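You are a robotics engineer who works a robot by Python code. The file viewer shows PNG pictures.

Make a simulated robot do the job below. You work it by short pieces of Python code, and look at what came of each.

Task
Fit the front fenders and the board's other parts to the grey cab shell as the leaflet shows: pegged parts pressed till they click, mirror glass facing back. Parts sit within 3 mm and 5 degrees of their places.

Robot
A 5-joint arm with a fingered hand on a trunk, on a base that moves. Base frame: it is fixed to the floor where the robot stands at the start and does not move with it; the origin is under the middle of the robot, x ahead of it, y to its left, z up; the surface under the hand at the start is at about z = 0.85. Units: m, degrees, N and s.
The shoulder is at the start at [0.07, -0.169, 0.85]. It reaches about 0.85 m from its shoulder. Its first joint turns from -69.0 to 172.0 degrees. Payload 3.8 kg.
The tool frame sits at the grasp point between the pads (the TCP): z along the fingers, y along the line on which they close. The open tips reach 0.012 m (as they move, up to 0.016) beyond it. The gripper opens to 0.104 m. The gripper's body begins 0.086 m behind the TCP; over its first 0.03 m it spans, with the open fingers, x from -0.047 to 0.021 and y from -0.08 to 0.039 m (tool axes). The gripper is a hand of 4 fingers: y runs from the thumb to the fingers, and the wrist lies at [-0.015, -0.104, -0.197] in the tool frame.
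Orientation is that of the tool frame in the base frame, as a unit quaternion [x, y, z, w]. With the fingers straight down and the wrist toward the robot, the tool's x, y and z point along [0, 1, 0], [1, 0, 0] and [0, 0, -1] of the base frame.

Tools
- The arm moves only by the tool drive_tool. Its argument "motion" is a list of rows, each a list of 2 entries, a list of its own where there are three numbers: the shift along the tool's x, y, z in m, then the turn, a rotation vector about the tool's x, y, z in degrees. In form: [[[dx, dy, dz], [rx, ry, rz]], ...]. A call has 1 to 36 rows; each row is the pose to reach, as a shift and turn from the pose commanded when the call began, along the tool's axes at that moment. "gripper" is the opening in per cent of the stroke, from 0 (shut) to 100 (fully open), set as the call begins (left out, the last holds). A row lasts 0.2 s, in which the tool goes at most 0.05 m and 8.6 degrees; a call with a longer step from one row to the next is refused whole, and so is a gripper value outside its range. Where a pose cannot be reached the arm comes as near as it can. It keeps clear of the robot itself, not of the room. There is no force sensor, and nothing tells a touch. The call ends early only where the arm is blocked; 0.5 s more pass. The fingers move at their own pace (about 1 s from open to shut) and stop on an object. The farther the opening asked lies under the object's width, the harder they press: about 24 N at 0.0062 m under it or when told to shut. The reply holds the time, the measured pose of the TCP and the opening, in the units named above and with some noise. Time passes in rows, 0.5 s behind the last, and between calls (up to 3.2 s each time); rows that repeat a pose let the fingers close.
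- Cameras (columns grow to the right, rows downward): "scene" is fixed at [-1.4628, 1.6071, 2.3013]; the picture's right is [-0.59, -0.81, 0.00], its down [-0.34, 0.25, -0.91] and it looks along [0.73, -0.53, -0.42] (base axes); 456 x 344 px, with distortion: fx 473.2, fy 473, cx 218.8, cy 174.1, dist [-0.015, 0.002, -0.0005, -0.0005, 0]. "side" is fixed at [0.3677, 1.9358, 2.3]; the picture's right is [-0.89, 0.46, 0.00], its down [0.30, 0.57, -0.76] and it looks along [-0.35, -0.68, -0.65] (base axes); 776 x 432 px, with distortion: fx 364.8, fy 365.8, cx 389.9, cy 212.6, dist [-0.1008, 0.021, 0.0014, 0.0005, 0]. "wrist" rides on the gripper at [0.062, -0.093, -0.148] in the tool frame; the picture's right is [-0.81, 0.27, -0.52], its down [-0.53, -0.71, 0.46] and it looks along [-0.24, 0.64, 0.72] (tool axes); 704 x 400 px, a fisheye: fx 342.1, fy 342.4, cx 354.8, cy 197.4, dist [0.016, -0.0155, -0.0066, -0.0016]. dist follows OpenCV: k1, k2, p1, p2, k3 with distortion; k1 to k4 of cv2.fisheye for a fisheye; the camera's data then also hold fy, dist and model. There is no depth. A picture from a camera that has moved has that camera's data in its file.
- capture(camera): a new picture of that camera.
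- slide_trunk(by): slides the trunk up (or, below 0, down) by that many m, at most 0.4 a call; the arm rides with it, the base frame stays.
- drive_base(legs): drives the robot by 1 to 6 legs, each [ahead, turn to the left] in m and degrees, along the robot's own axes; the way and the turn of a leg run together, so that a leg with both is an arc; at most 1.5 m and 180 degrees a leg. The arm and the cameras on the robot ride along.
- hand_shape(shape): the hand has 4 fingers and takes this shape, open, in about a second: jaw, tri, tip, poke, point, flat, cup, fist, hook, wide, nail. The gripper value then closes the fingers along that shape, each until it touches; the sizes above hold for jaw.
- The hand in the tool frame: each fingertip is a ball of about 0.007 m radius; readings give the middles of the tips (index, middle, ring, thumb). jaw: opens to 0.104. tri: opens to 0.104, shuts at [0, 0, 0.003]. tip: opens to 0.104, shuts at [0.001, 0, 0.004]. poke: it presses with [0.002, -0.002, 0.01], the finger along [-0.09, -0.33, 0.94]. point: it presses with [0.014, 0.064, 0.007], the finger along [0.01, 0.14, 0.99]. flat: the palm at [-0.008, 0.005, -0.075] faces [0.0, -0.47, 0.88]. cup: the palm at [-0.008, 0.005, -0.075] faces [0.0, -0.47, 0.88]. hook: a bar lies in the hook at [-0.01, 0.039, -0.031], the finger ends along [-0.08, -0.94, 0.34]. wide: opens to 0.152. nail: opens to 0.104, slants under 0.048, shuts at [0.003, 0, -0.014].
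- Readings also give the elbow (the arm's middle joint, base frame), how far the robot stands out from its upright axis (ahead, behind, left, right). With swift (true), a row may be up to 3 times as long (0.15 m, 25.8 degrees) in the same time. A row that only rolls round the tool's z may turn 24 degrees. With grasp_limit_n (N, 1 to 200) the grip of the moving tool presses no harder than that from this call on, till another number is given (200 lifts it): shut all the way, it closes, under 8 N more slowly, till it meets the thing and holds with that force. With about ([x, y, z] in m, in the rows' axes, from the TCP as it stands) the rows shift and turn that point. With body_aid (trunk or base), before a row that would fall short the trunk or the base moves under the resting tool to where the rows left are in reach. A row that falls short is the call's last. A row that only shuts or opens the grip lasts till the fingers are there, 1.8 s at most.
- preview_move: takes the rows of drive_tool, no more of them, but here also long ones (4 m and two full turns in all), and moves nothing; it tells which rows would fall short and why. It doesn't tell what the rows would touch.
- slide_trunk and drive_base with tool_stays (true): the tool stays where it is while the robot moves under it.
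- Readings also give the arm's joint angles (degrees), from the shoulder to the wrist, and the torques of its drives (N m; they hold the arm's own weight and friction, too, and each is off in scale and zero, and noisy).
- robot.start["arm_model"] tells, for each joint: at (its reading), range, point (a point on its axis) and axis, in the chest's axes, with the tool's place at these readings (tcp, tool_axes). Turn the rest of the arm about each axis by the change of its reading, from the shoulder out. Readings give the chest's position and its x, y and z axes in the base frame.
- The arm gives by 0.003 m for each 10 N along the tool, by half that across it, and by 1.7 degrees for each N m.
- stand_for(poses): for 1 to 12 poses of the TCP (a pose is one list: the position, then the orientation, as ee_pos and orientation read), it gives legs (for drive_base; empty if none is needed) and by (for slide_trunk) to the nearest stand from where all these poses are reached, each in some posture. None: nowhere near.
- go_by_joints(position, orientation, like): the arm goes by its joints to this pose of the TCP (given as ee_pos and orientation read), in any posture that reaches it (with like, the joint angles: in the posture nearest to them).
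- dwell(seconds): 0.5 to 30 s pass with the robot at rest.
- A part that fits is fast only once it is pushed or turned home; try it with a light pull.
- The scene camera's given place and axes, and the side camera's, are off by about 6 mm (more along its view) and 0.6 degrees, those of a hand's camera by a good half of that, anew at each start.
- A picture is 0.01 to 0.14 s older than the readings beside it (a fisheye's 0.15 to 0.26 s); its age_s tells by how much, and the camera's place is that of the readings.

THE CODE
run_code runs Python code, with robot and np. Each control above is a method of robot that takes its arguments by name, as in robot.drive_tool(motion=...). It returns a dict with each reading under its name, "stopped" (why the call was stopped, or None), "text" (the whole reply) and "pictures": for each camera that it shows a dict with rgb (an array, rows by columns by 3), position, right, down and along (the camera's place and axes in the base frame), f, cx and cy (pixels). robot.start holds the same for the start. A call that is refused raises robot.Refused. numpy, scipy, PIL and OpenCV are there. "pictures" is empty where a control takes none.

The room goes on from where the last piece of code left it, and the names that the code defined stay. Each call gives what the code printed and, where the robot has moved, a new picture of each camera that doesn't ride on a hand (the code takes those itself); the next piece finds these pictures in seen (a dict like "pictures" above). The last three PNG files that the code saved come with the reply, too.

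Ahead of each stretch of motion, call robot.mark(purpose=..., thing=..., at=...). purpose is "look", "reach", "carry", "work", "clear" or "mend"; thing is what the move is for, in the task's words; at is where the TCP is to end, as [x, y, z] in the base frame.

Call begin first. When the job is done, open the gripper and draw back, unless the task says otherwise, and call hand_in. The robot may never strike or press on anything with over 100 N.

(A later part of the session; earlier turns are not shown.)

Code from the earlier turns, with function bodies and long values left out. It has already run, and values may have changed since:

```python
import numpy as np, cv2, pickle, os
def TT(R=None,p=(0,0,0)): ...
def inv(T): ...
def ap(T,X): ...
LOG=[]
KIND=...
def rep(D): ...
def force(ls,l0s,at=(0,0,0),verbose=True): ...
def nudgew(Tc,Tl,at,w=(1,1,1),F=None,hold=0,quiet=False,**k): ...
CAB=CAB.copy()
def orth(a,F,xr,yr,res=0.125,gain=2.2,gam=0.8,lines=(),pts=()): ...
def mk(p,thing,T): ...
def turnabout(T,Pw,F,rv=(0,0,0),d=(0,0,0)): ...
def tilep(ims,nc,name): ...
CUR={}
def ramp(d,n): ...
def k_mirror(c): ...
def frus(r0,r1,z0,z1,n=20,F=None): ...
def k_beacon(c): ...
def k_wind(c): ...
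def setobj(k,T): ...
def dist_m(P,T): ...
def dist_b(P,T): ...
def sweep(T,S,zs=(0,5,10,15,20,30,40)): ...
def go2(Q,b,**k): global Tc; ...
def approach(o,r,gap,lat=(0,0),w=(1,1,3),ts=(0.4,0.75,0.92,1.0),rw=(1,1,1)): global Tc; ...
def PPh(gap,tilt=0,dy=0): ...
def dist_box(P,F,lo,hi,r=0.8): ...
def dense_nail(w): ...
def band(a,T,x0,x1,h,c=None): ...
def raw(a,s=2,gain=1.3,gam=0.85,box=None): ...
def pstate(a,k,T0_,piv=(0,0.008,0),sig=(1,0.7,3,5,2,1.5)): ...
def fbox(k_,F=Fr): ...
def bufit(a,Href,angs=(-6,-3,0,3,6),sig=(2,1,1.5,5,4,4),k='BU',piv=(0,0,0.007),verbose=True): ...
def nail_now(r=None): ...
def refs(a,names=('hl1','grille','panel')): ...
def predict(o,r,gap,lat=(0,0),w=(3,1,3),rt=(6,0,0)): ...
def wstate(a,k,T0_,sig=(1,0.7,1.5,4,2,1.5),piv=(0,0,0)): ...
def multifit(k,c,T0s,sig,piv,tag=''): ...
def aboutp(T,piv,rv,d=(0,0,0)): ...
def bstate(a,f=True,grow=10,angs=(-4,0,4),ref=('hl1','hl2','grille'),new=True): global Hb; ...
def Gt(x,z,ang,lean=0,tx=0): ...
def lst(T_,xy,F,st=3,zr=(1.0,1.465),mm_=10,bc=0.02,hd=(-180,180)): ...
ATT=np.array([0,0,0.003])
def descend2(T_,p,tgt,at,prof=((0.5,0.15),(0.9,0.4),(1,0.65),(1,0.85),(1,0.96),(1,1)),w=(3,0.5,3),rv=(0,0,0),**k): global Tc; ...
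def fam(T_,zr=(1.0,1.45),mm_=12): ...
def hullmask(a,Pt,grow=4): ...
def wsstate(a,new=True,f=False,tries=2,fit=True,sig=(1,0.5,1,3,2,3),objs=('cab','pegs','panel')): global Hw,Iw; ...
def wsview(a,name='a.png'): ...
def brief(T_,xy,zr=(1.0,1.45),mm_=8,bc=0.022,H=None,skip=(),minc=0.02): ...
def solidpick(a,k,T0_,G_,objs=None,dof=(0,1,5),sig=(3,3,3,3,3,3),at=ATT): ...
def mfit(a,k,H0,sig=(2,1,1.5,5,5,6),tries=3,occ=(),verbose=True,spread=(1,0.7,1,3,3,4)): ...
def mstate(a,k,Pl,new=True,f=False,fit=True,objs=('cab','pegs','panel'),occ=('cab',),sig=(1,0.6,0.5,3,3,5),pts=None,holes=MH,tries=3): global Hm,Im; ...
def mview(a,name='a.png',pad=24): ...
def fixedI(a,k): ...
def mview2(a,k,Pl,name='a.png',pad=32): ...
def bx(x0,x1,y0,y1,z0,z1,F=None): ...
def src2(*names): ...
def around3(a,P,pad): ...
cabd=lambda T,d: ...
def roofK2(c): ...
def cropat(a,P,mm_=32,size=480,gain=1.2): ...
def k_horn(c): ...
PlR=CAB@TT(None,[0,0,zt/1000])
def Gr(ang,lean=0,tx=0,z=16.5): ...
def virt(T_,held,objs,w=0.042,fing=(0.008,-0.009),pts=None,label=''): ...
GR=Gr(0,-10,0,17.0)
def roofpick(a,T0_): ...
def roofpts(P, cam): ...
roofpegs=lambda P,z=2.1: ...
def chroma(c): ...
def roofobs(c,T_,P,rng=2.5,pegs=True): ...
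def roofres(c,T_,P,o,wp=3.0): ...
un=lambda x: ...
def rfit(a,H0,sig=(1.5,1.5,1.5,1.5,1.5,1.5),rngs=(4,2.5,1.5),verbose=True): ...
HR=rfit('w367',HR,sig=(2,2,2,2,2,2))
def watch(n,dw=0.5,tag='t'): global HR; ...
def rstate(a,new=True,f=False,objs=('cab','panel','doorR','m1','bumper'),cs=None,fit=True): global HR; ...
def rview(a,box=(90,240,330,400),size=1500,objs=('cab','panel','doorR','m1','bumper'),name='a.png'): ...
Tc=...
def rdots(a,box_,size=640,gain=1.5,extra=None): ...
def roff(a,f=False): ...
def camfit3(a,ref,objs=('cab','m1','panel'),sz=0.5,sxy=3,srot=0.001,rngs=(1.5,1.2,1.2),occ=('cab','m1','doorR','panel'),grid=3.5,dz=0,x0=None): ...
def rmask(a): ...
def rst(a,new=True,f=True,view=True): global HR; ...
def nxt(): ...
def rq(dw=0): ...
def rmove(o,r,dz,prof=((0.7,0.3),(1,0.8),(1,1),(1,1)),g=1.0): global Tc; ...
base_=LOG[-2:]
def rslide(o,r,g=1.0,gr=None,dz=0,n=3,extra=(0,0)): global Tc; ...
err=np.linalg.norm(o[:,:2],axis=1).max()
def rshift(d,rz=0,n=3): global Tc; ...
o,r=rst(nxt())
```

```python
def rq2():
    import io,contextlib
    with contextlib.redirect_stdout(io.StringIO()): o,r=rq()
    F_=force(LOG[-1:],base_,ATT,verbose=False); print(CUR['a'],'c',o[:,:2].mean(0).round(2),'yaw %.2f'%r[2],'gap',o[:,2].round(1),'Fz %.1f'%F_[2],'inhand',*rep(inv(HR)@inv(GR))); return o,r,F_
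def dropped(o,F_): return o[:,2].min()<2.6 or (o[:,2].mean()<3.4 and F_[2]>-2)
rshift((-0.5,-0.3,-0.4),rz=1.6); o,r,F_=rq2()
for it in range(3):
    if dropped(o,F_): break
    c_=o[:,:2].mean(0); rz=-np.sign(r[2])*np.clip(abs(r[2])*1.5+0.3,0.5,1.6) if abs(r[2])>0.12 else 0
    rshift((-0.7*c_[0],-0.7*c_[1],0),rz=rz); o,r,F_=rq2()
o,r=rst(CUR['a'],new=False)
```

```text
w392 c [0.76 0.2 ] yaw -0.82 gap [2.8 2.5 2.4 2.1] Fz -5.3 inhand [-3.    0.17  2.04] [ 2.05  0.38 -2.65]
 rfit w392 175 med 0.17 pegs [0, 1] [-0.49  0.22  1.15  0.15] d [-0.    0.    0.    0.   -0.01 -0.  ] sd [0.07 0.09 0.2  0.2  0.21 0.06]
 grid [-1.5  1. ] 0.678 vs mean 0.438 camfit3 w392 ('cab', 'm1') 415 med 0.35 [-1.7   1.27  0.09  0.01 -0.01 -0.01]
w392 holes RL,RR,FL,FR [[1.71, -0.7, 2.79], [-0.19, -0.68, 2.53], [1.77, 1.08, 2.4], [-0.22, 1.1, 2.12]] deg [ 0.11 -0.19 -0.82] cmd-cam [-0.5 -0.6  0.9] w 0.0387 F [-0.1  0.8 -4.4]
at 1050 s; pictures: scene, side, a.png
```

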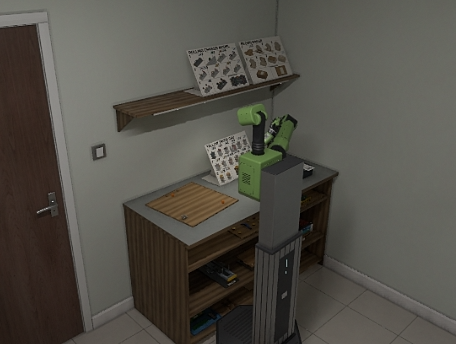

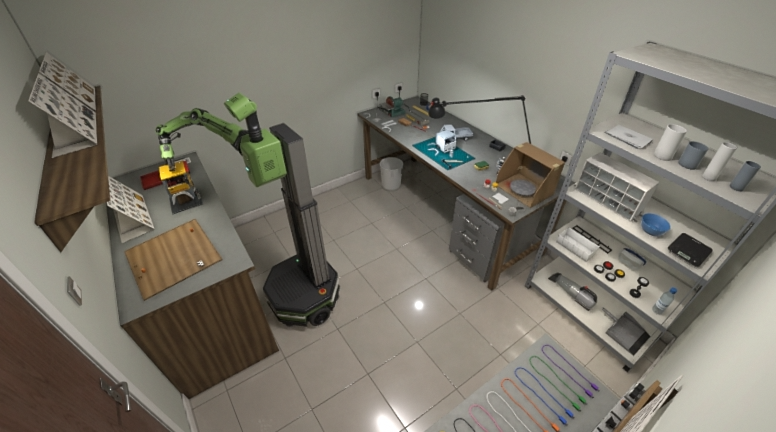

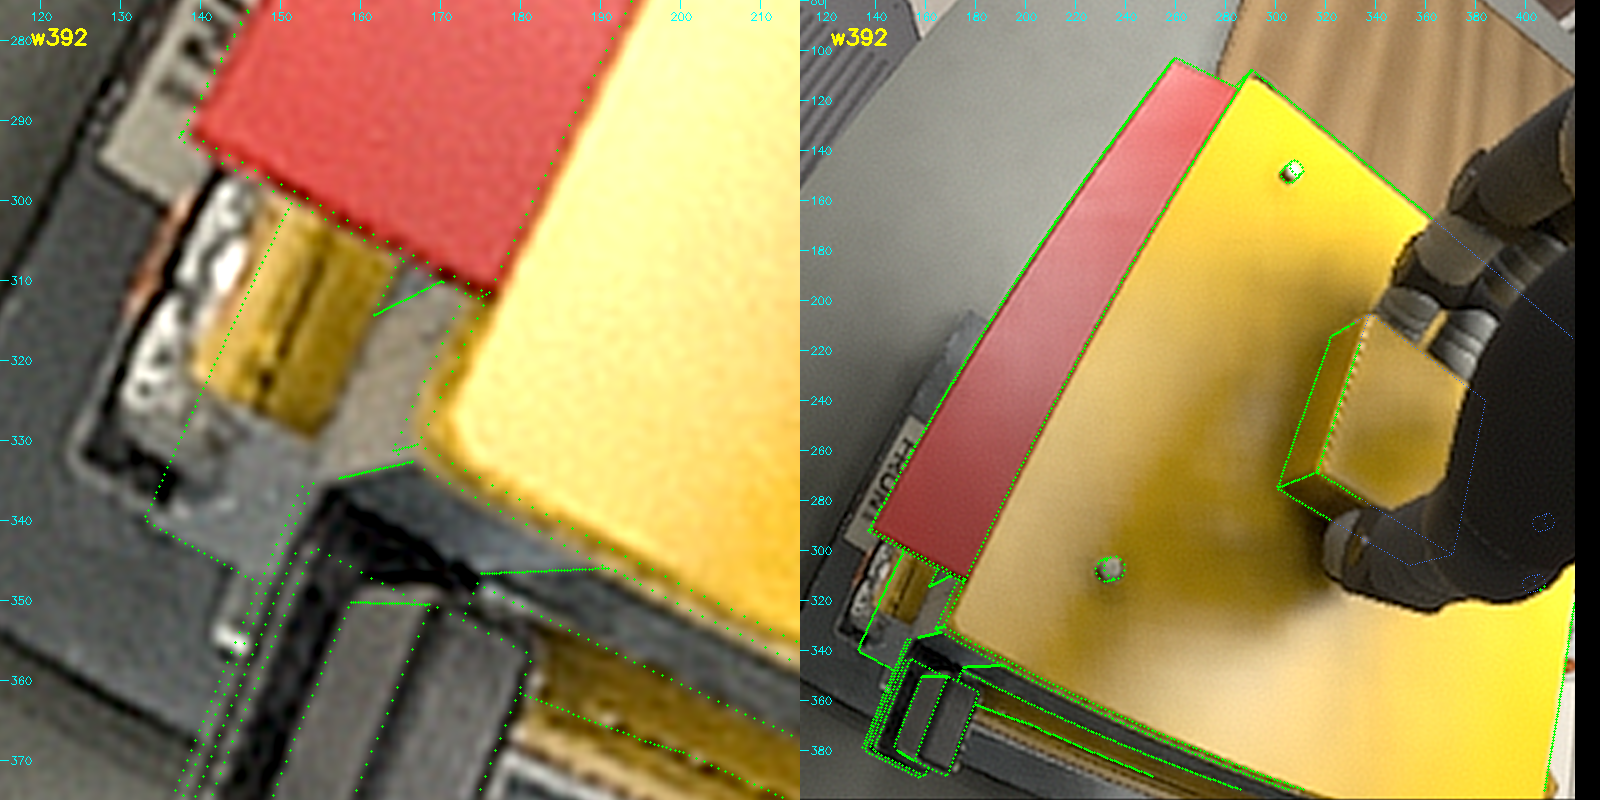

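```python
for it in range(4):
    c_=o[:,:2].mean(0); rz=-np.sign(r[2])*np.clip(abs(r[2])*1.5+0.4,0.6,1.4) if abs(r[2])>0.12 else 0
    rshift((-0.6*c_[0],-0.6*c_[1],0),rz=rz); o,r,F_=rq2()
    if F_[2]>-1.8 or np.linalg.norm(o[:,:2],axis=1).max()<0.45: break
o,r=rst(CUR['a'],new=False)
```

```text
w393 c [-0.04  0.15] yaw -0.53 gap [4.  3.  4.2 3.2] Fz -3.9 inhand [-2.77 -0.01  1.75] [ 1.48 -0.01 -1.57]
w394 c [-0.51 -0.  ] yaw -0.18 gap [7.1 6.5 7.3 6.6] Fz -4.0 inhand [-2.64 -0.23  1.79] [ 1.34 -0.27 -0.88]
w395 c [-0.88 -0.18] yaw 0.45 gap [4.2 3.5 4.4 3.6] Fz -2.9 inhand [-2.84 -0.13  1.77] [ 1.29 -0.27 -1.  ]
w396 c [0.36 0.48] yaw 1.23 gap [3.6 3.  4.1 3.5] Fz -2.0 inhand [-3.04 -0.1   1.7 ] [ 1.34 -0.43 -2.17]
 rfit w396 177 med 0.19 pegs [0, 1] [-0.58  0.26  0.07  0.01] d [-0.    0.    0.01 -0.   -0.01 -0.  ] sd [0.05 0.09 0.14 0.13 0.13 0.06]
 grid [-0.25  0.5 ] 0.697 vs mean 0.457 camfit3 w396 ('cab', 'm1') 367 med 0.36 [-0.3   0.9   0.03  0.02 -0.01 -0.  ]
w396 holes RL,RR,FL,FR [[-1.09, 1.8, 3.62], [1.78, 1.84, 2.99], [-1.12, -0.87, 4.13], [1.87, -0.84, 3.47]] deg [0.27 0.23 1.23] cmd-cam [ 0.3 -0.6  0.2] w 0.0397 F [-0.2 -0.1 -2.5]
at 1056 s; pictures: scene, side, a.png
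```

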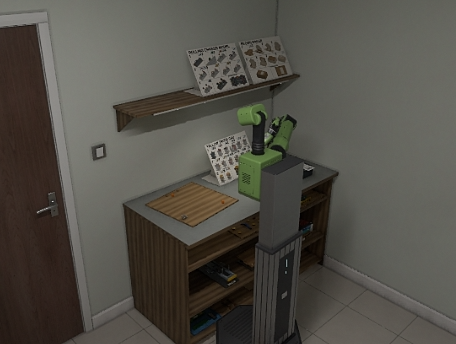

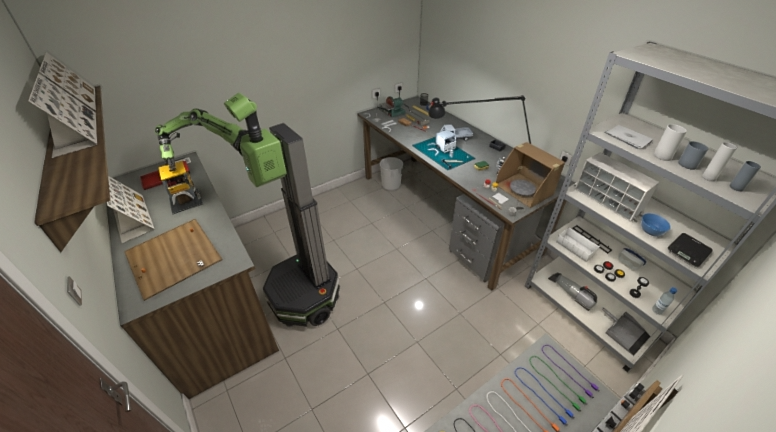

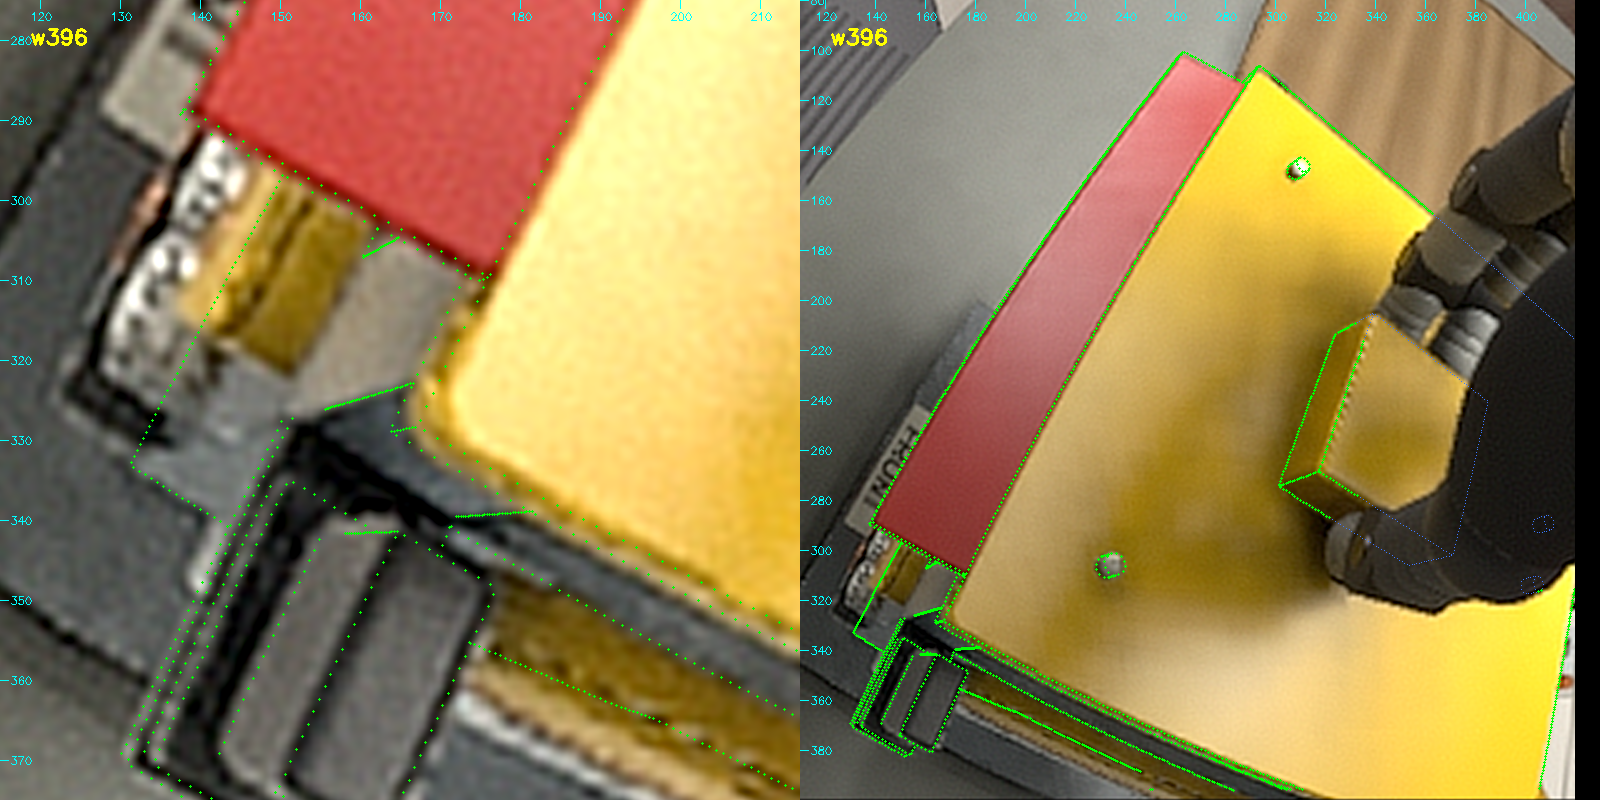

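```python
kc=KIND['cab'][1]; print({k:round(float(v),2) for k,v in kc.items()})
def pil(a,name=None):
    F=CAB@TT(None,[0,0,0.112]); im=orth(a,F,(-82,-52),(-88,-58),res=0.05,gain=2.6,gam=0.8,lines=[[(-69.9,-74.8),(-53.8,-74.8),(-53.8,-65),(-69.9,-65)]],pts=[(-61.85,-69.9)]); return im
def mir(a):
    F=CAB@TT(None,[0,0,0.0642+0.0414]); return orth(a,F,(-78,-48),(-106,-76),res=0.05,gain=2.6,gam=0.8,lines=[[(-66.2,-99.75),(-59.6,-99.75),(-59.6,-82.35),(-66.2,-82.35)]])
tilep([pil('w368'),pil('w378'),pil('w370'),mir('w368'),mir('w378'),mir('w370')],3,'a.png')
tilep([pil('w347'),pil('w340'),pil('w396'),mir('w347'),mir('w390'),mir('w396')],3,'b.png')
```

```text
{'hw': 74.79, 'hl': 69.88, 'ts': 5.94, 'tr': 5.84, 'tf': 9.94, 'zs': 55.83, 'zt': 112.0, 'zb': -63.52, 'rpx': 13.78, 'rpy': 14.68, 'fpx': 13.78, 'fpy': 9.67, 'rib': 5.01, 'r1': 2.9, 'r2': 6.81, 'zw0': 69.96, 'zw1': 102.77, 'bx0': -69.93, 'bx1': -56.12, 'by': 103.57, 'bz0': 58.99, 'bz1': 64.21, 'a0': -53.57, 'a1': -19.31, 'a2': 28.96, 'a3': 60.67, 'zb2': -62.36}
at 1056 s; pictures: a.png, b.png
```

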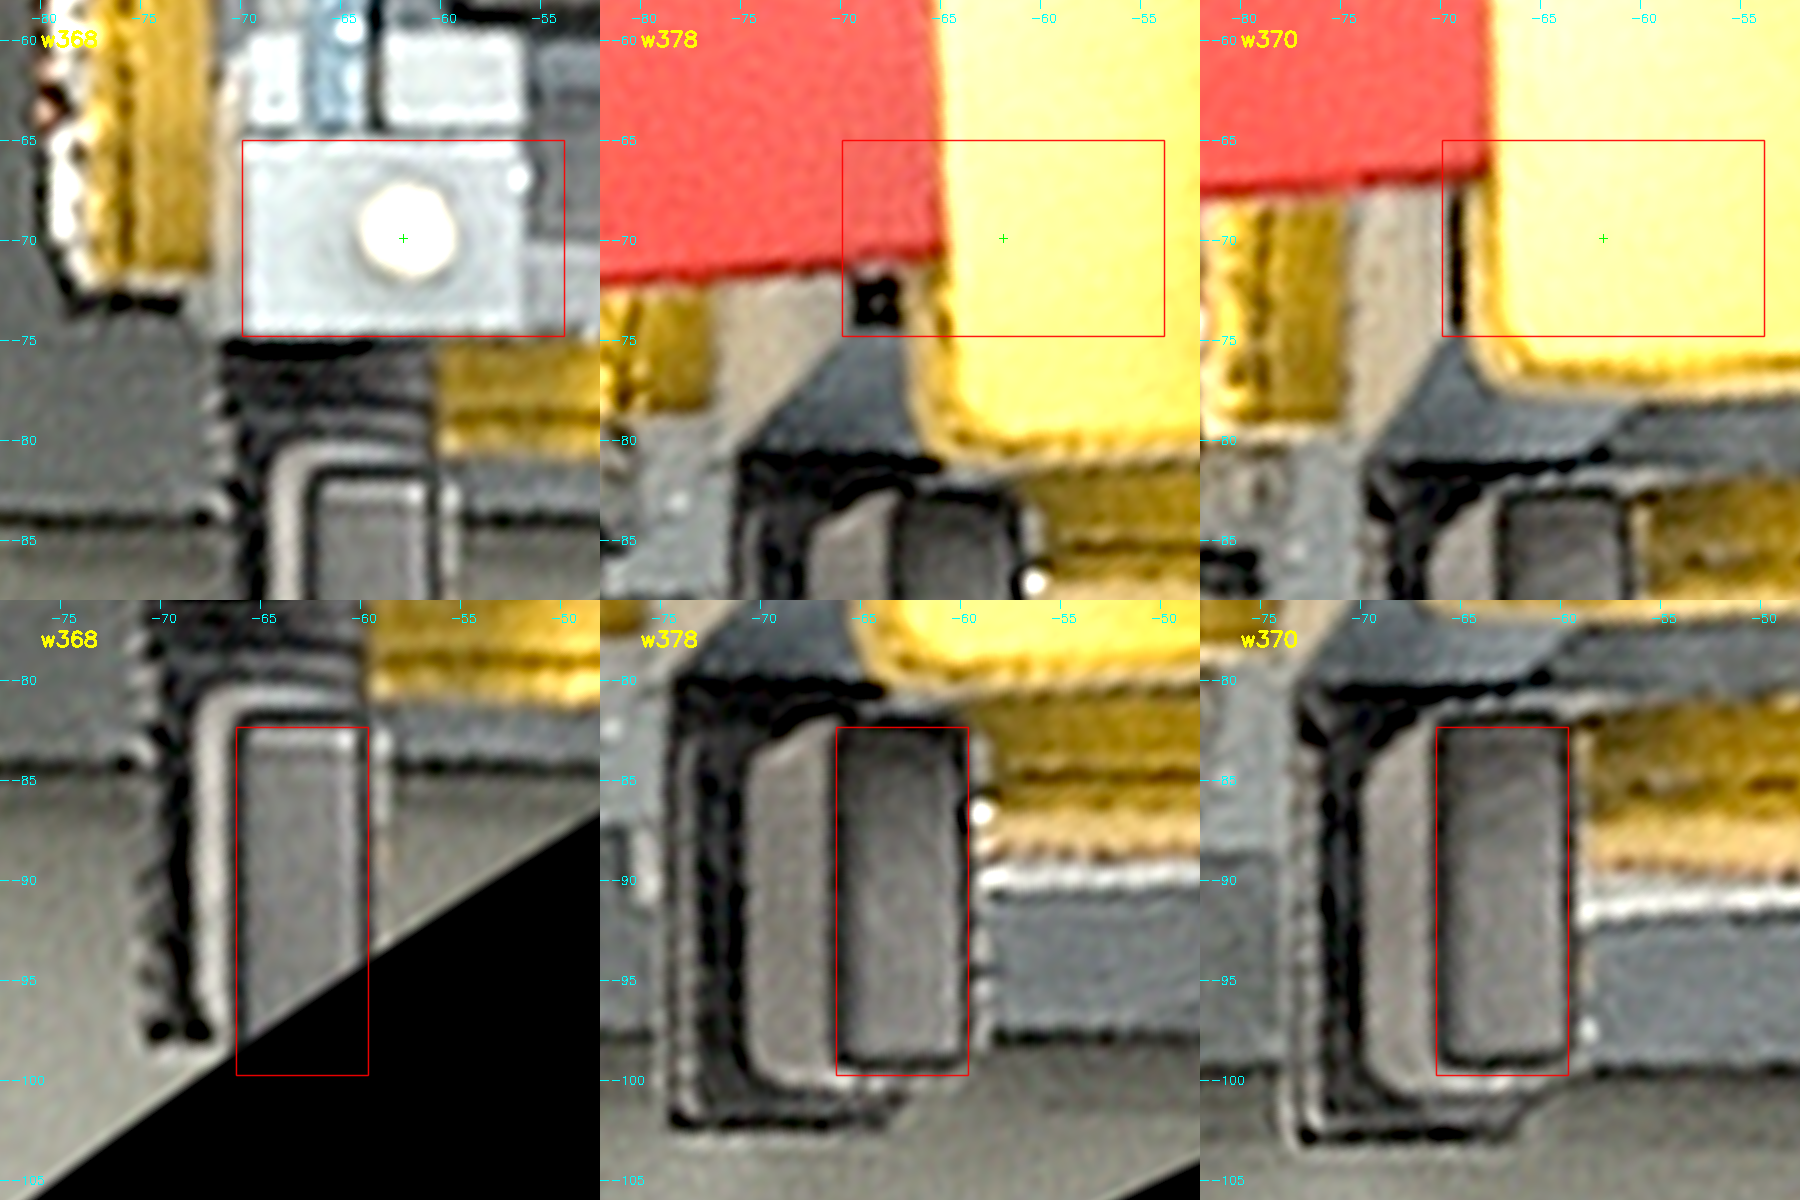

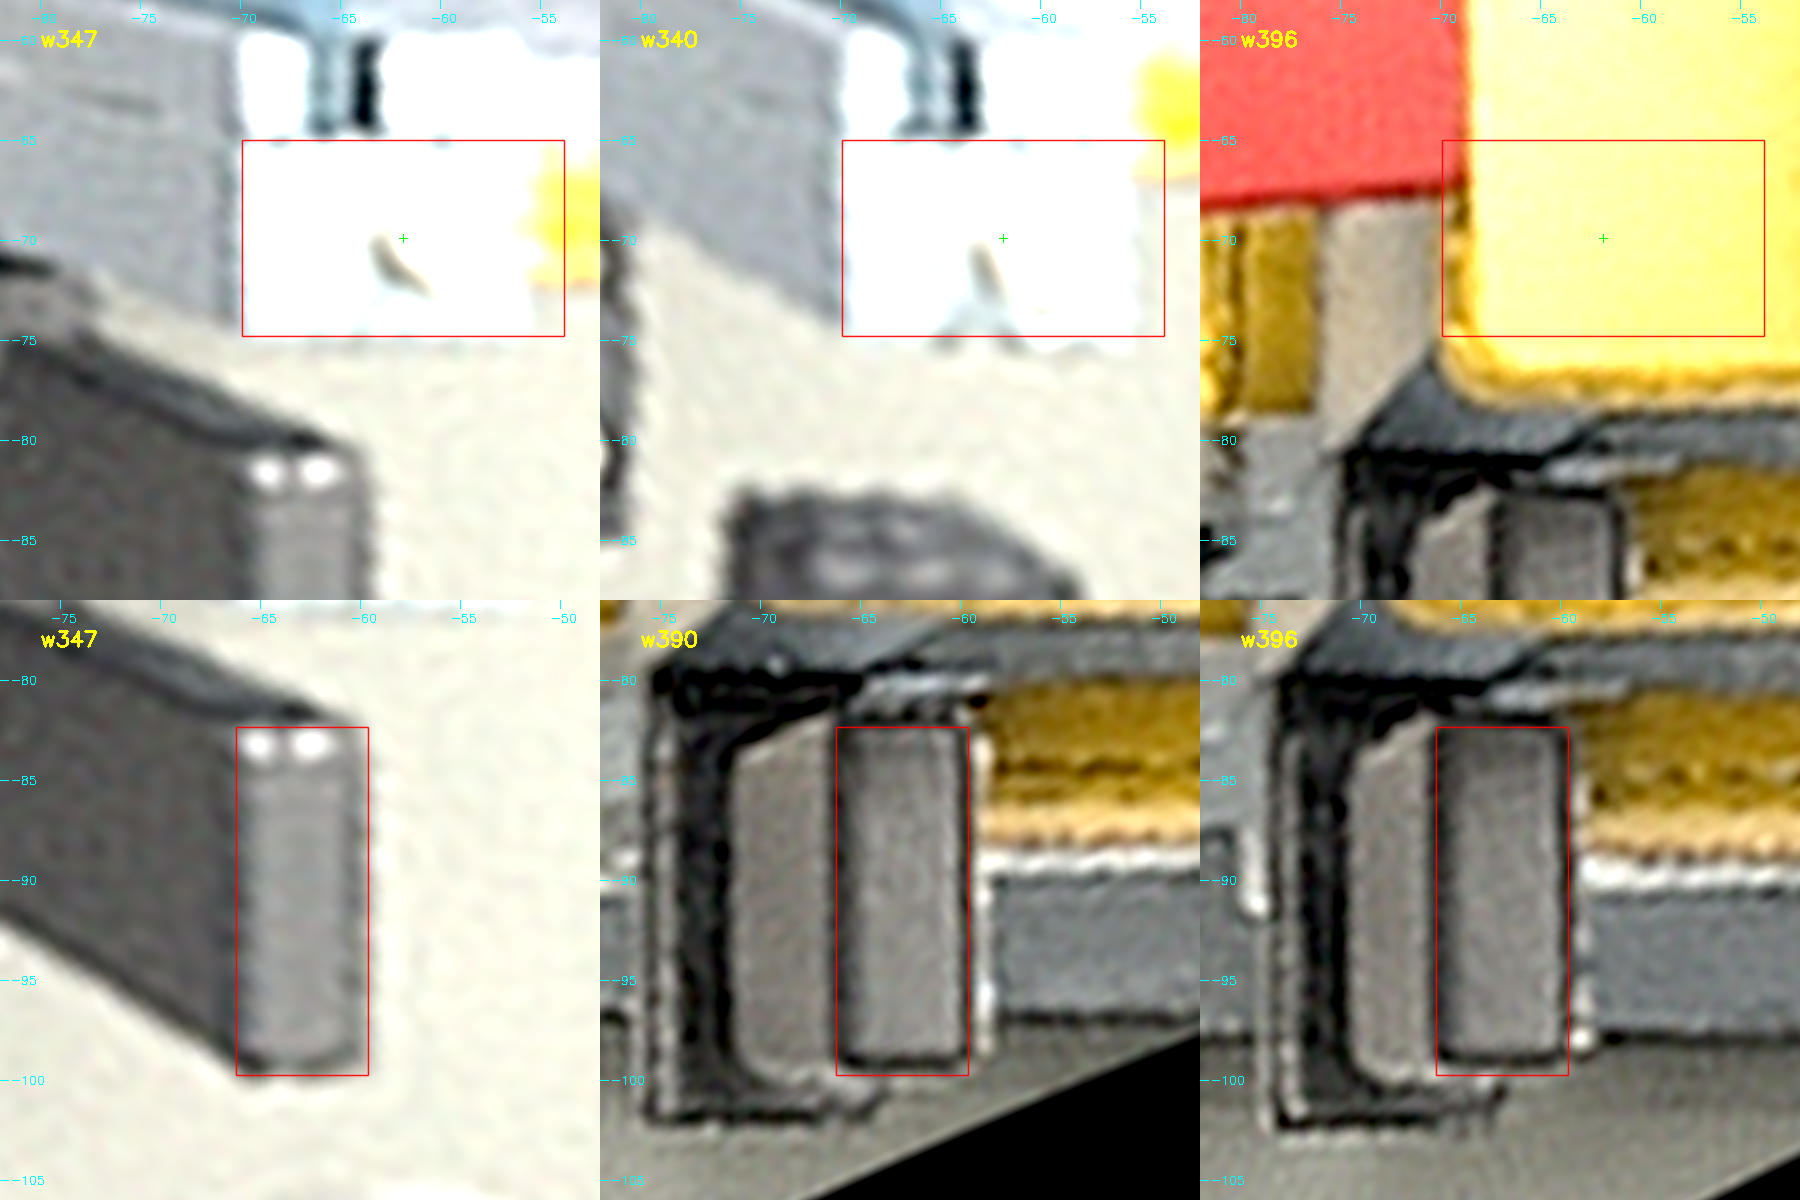

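```python
TG=np.array([0.05,0.45])
for it in range(4):
    c_=o[:,:2].mean(0)-TG; rz=-np.sign(r[2])*np.clip(abs(r[2])*1.0+0.3,0.5,1.1) if abs(r[2])>0.12 else 0
    rshift((-0.55*c_[0],-0.55*c_[1],-0.5 if it==0 else 0),rz=rz); o,r,F_=rq2()
    if F_[2]>-1.3 or np.linalg.norm(o[:,:2]-TG,axis=1).max()<0.4: break
o,r=rst(CUR['a'],new=False)
```

```text
w397 c [ 0.41 -0.05] yaw 1.15 gap [4.2 3.2 4.8 3.8] Fz -4.1 inhand [-3.1  -0.12  1.48] [ 1.53 -0.44 -3.44]
w398 c [0.53 0.23] yaw 1.16 gap [4.7 3.5 5.8 4.6] Fz -4.7 inhand [-3.44  0.01  1.66] [ 1.68 -0.37 -4.16]
w399 c [0.6  0.34] yaw 0.61 gap [5.1 4.3 5.8 4.9] Fz -4.0 inhand [-2.99  0.09  1.54] [ 1.97  0.11 -4.62]
w400 c [0.76 0.93] yaw -0.01 gap [3.9 3.3 4.5 3.9] Fz -3.3 inhand [-3.33 -0.76  2.02] [ 2.36  0.14 -4.81]
 rfit w400 178 med 0.21 pegs [0, 1] [-0.38  0.12  0.08 -0.06] d [ 0.    0.01 -0.01  0.01 -0.    0.  ] sd [0.05 0.09 0.15 0.13 0.14 0.06]
 grid [-2.    0.25] 0.724 vs mean 0.414 camfit3 w400 ('cab', 'm1') 449 med 0.35 [-2.2   0.51  0.22  0.01 -0.02 -0.  ]
w400 holes RL,RR,FL,FR [[0.77, 0.93, 3.95], [0.75, 0.93, 3.28], [0.78, 0.95, 4.55], [0.75, 0.95, 3.85]] deg [ 0.29  0.27 -0.01] cmd-cam [-0.7  0.1 -1. ] w 0.0378 F [-1.1 -1.  -3.6]
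at 1061 s; pictures: scene, side, a.png
```

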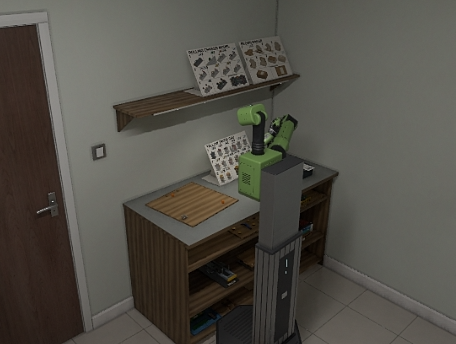

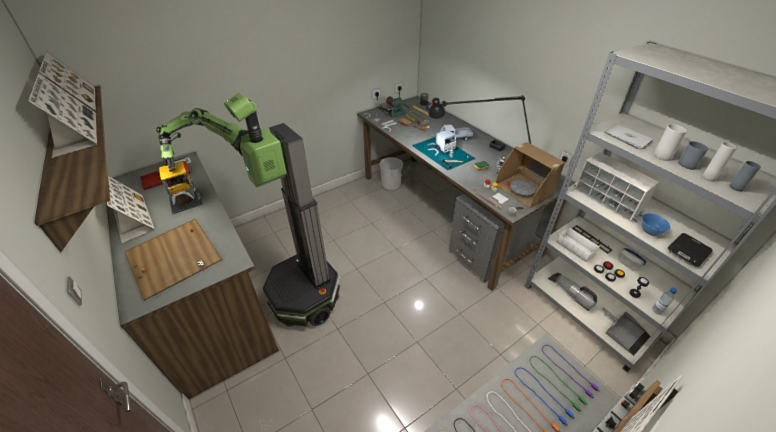

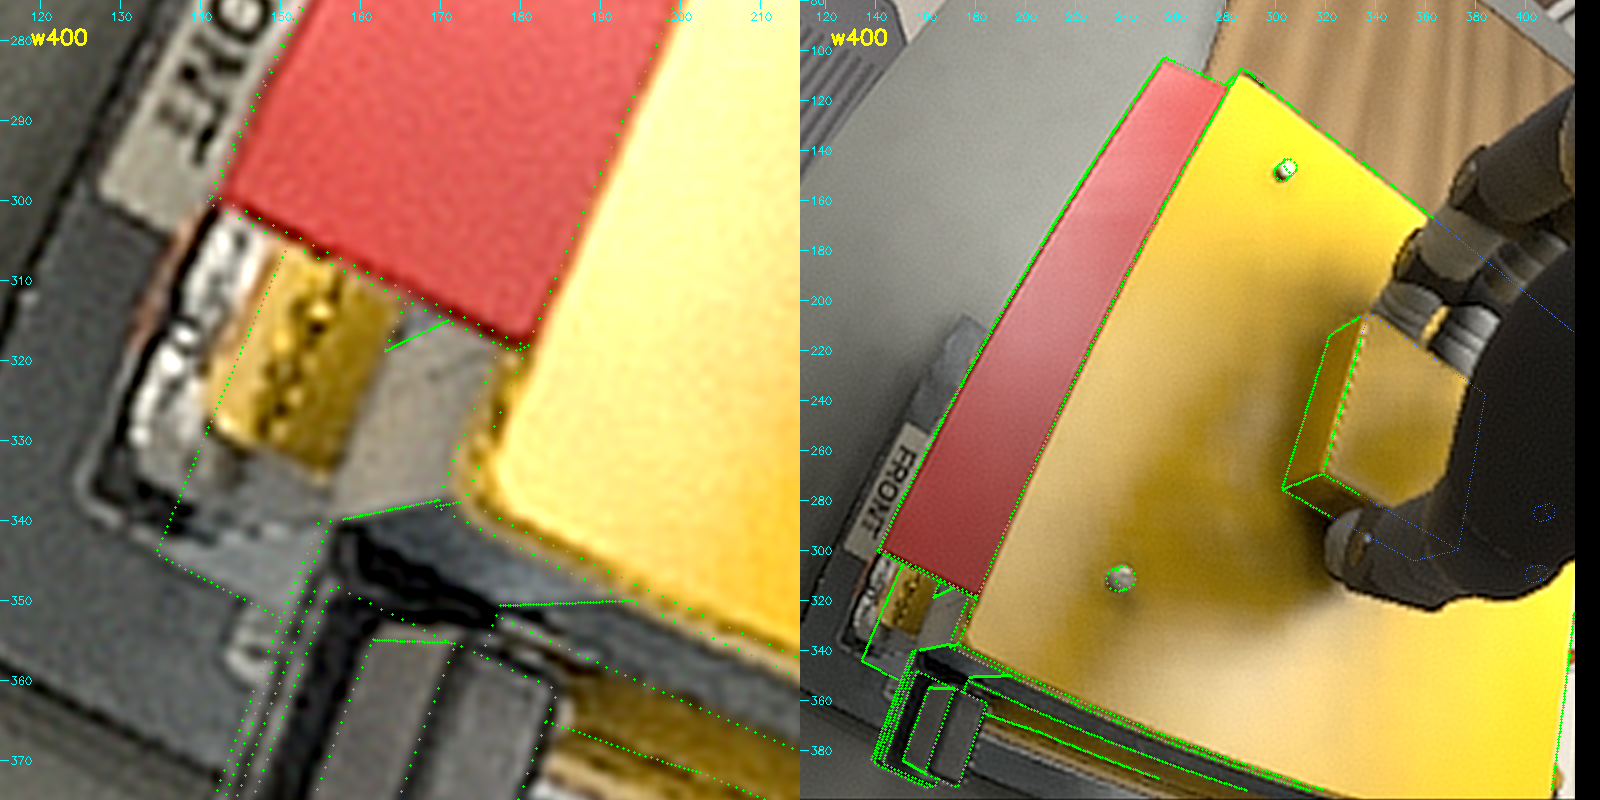

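```python
at=CUR['at']; Tk=Tc.copy(); Pp=ap(Tk,at)
Tc=nudgew(Tc,[turnabout(Tk,Pp,CAB,rv=np.array([0,0,rz]),d=np.array(d)) for rz,d in ((0.7,(0,0,0)),(1.4,(0,0,0)),(1.4,(-0.25,-0.2,0)),(1.4,(-0.5,-0.4,0)),(1.4,(-0.75,-0.55,0)),(1.4,(-0.75,-0.55,0)))],at,w=(4,4,4),F=CAB,quiet=True)
o,r,F_=rq2()
for it in range(2):
    if F_[2]>-1.3 or np.linalg.norm(o[:,:2]-TG,axis=1).max()<0.4 or abs(r[2])>0.3: break
    c_=o[:,:2].mean(0)-TG; rshift((-0.9*c_[0],-0.9*c_[1],0),rz=-r[2]*2); o,r,F_=rq2()
o,r=rst(CUR['a'],new=False)
```

```text
w401 c [0.63 1.02] yaw 0.04 gap [4.1 3.2 4.8 3.8] Fz -2.4 inhand [-3.55 -0.77  1.83] [ 2.08  0.2  -3.89]
w402 c [0.59 1.05] yaw 0.10 gap [3.9 2.9 4.4 3.4] Fz -2.0 inhand [-4.25 -1.23  2.19] [ 2.07  0.28 -3.87]
w403 c [0.56 0.93] yaw 0.01 gap [4.  3.1 4.5 3.6] Fz -4.6 inhand [-4.44 -1.44  2.07] [ 2.04  0.21 -3.83]
 rfit w403 177 med 0.21 pegs [0, 1] [-0.48  0.22  0.15 -0.36] d [ 0.    0.01 -0.   -0.01  0.02  0.  ] sd [0.05 0.09 0.17 0.17 0.16 0.07]
 grid [-1.25  1.  ] 0.723 vs mean 0.425 camfit3 w403 ('cab', 'm1') 453 med 0.36 [-1.41  1.23  0.04 -0.   -0.02  0.  ]
w403 holes RL,RR,FL,FR [[0.54, 0.95, 3.93], [0.57, 0.95, 3.1], [0.54, 0.91, 4.53], [0.58, 0.91, 3.66]] deg [0.36 0.27 0.02] cmd-cam [-1.2 -0.9 -0.9] w 0.0398 F [-2.4 -2.5 -3.3]
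at 1065 s; pictures: scene, side, a.png
```

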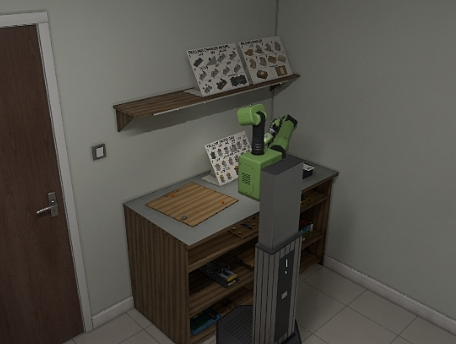

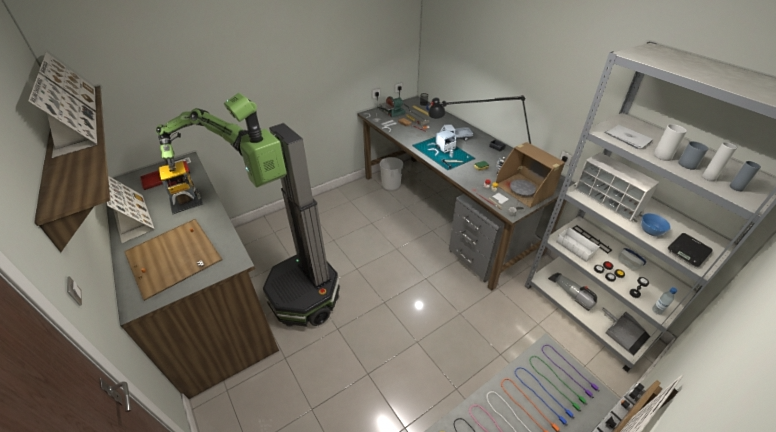

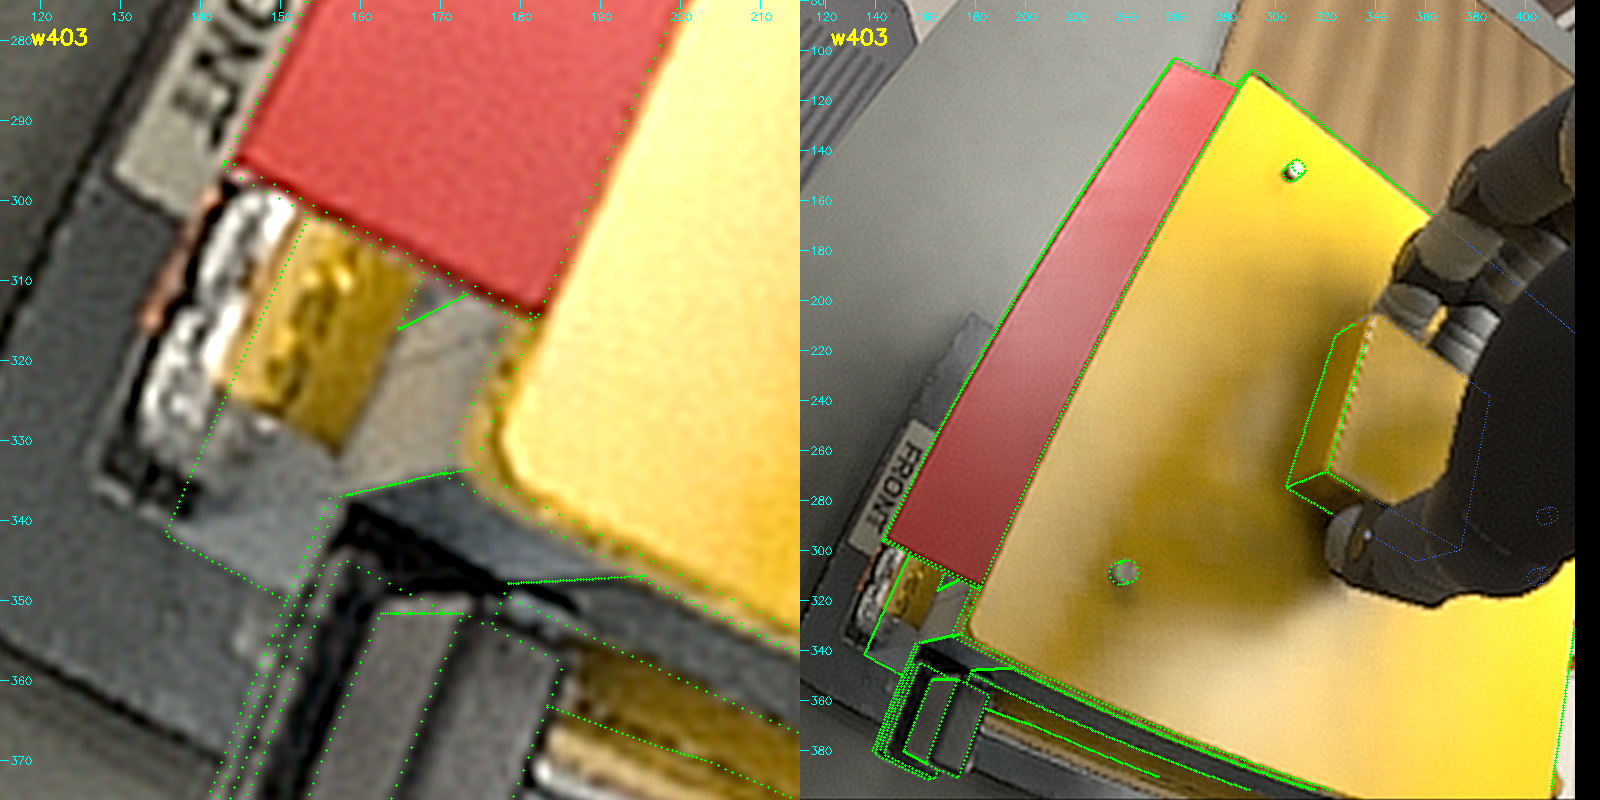

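```python
mk('work','roof',PlR@inv(HR)); rshift((0.2,0.2,-3.0),n=4); o,r,F_=rq2(); print(F_.round(1))
o,r=rst(CUR['a'],new=False)
```

```text
w404 c [0.52 0.98] yaw 0.11 gap [4.1 3.2 4.7 3.7] Fz -7.8 inhand [-4.42 -1.03  1.38] [ 1.91  0.03 -3.94]
[-1.7 -2.  -7.8]
 rfit w404 177 med 0.21 pegs [0, 1] [-0.52  0.37  0.46 -0.81] d [-0.    0.    0.01  0.01  0.01 -0.  ] sd [0.06 0.09 0.19 0.19 0.19 0.06]
 grid [-1.  0.] 0.726 vs mean 0.421 camfit3 w404 ('cab', 'm1') 449 med 0.32 [-1.13  0.32  0.02 -0.01 -0.02  0.  ]
w404 holes RL,RR,FL,FR [[0.39, 1.11, 4.12], [0.65, 1.11, 3.15], [0.38, 0.86, 4.7], [0.66, 0.86, 3.68]] deg [0.42 0.25 0.11] cmd-cam [-0.9 -1.1 -3.3] w 0.0402 F [-1.6 -1.8 -6.2]
at 1067 s; pictures: scene, side, a.png
```

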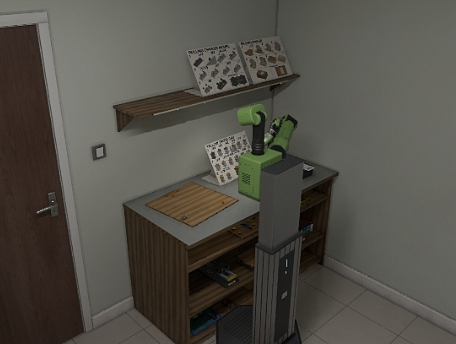

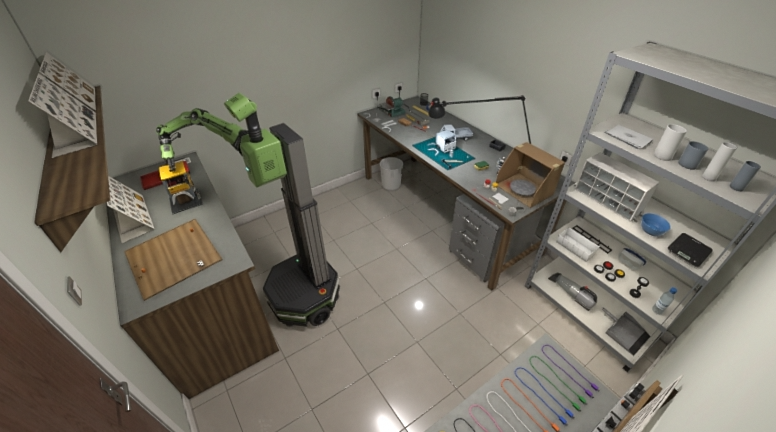

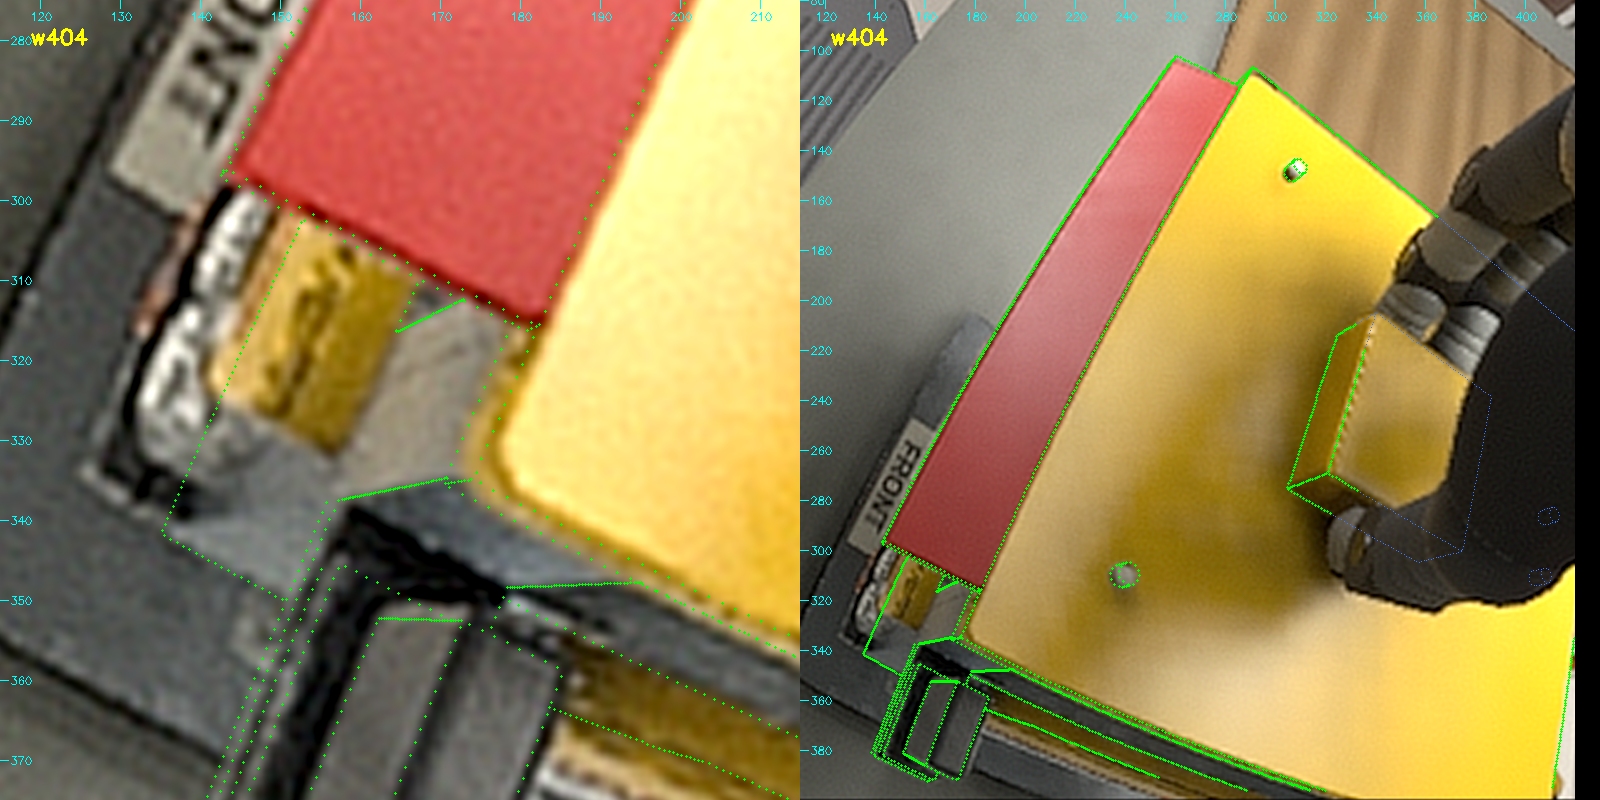

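```python
rshift((-0.3,-0.3,3.3),n=5); o,r,F_=rq2(); print(F_.round(1))
if np.linalg.norm(o[:,:2].mean(0)-[0.52,0.98])<0.25:
    rshift((-0.4,-0.3,0.4),n=3); o,r,F_=rq2(); print(F_.round(1))
o,r=rst(CUR['a'],new=False)
```

```text
w405 c [0.19 0.82] yaw 0.10 gap [5.  4.2 5.4 4.6] Fz -2.6 inhand [-4.43 -1.07  1.76] [ 2.07  0.26 -3.85]
[-1.6 -2.6 -2.6]
 rfit w405 177 med 0.19 pegs [0, 1] [-0.43  0.42  0.38 -0.59] d [ 0.   -0.   -0.01  0.   -0.   -0.  ] sd [0.06 0.09 0.2  0.21 0.21 0.06]
 grid [-1.5 -0.5] 0.727 vs mean 0.427 camfit3 w405 ('cab', 'm1') 459 med 0.29 [-1.68 -0.22  0.01 -0.   -0.01  0.01]
w405 holes RL,RR,FL,FR [[0.08, 0.93, 4.96], [0.31, 0.94, 4.16], [0.07, 0.71, 5.41], [0.32, 0.71, 4.57]] deg [0.34 0.19 0.1 ] cmd-cam [-0.9 -1.3 -1.3] w 0.0397 F [-1.6 -2.3 -5.2]
at 1068 s; pictures: scene, side, a.png
```

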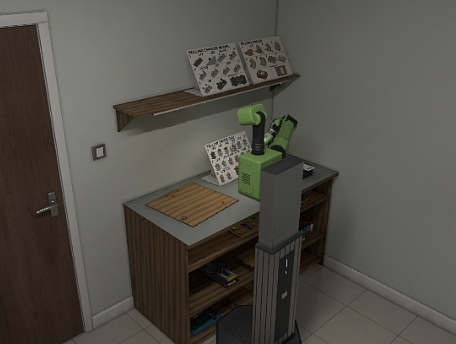

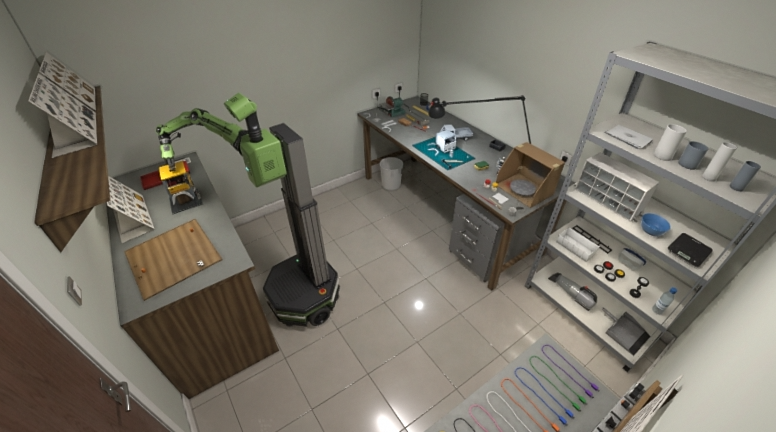

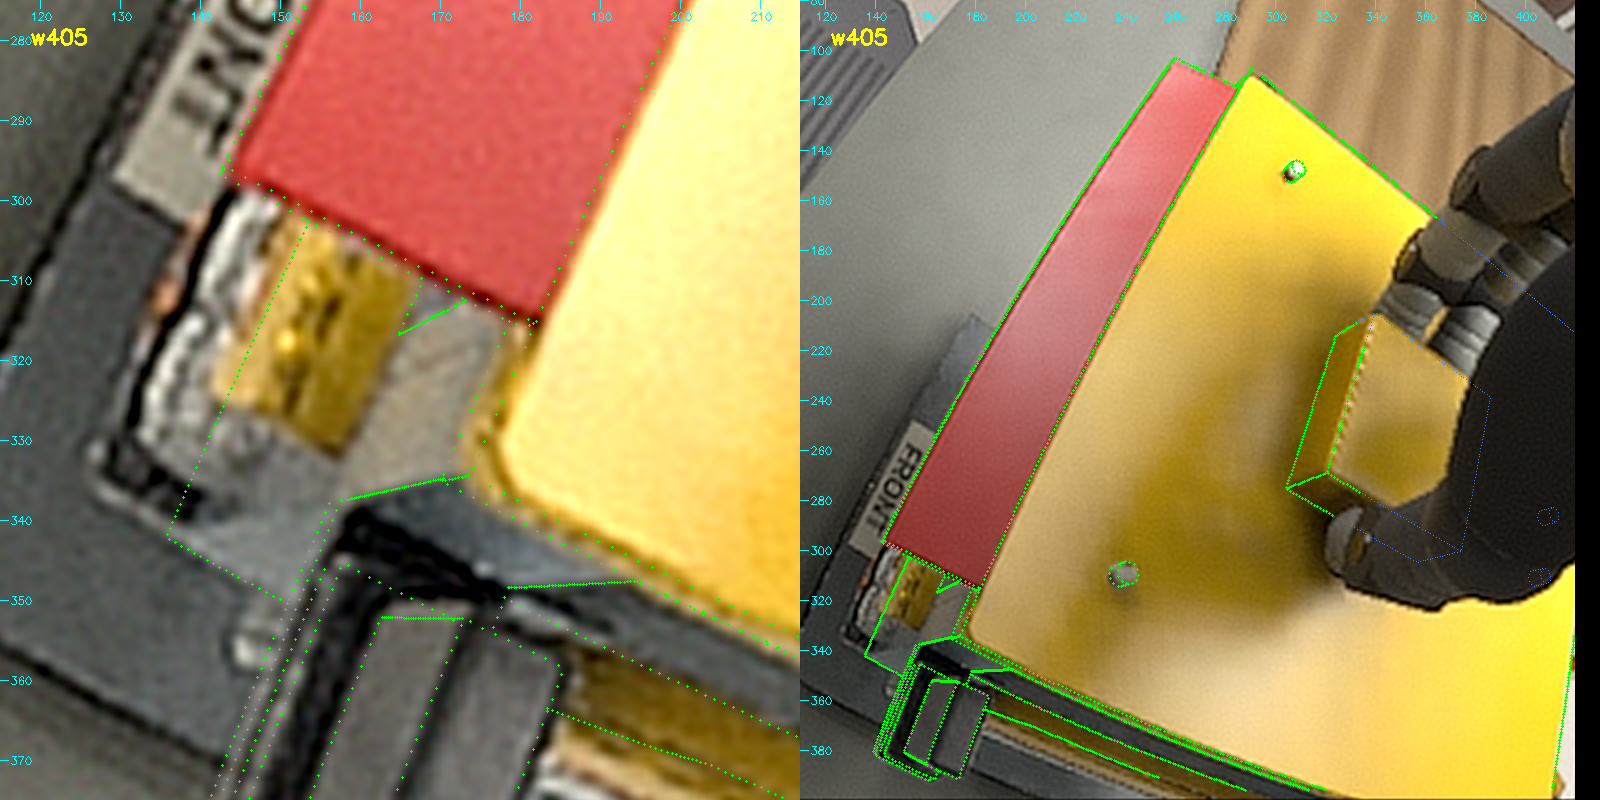

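```python
rshift((-0.5,-0.8,0.2),n=3); o,r,F_=rq2(); print(F_.round(1))
o,r=rst(nxt())
```

```text
w406 c [0.48 0.84] yaw 0.04 gap [3.3 2.6 3.9 3.1] Fz -2.7 inhand [-4.78 -1.57  2.25] [ 2.17  0.3  -3.8 ]
[-2.1 -2.2 -2.7]
 rfit w407 179 med 0.19 pegs [0, 1] [-0.55  0.34  0.27 -0.43] d [-0.19 -0.06  0.21  0.06  0.01  0.02] sd [0.06 0.09 0.19 0.19 0.19 0.06]
 grid [-1.25  1.  ] 0.710 vs mean 0.420 camfit3 w407 ('cab', 'm1') 452 med 0.33 [-1.47  1.39  0.05  0.01 -0.01 -0.  ]
w407 holes RL,RR,FL,FR [[0.24, 0.75, 3.63], [0.36, 0.75, 2.79], [0.24, 0.64, 4.21], [0.36, 0.64, 3.33]] deg [0.36 0.26 0.05] cmd-cam [-1.4 -1.5 -0.1] w 0.0397 F [-2.  -2.6 -2.8]
at 1070 s; pictures: scene, side, a.png
```

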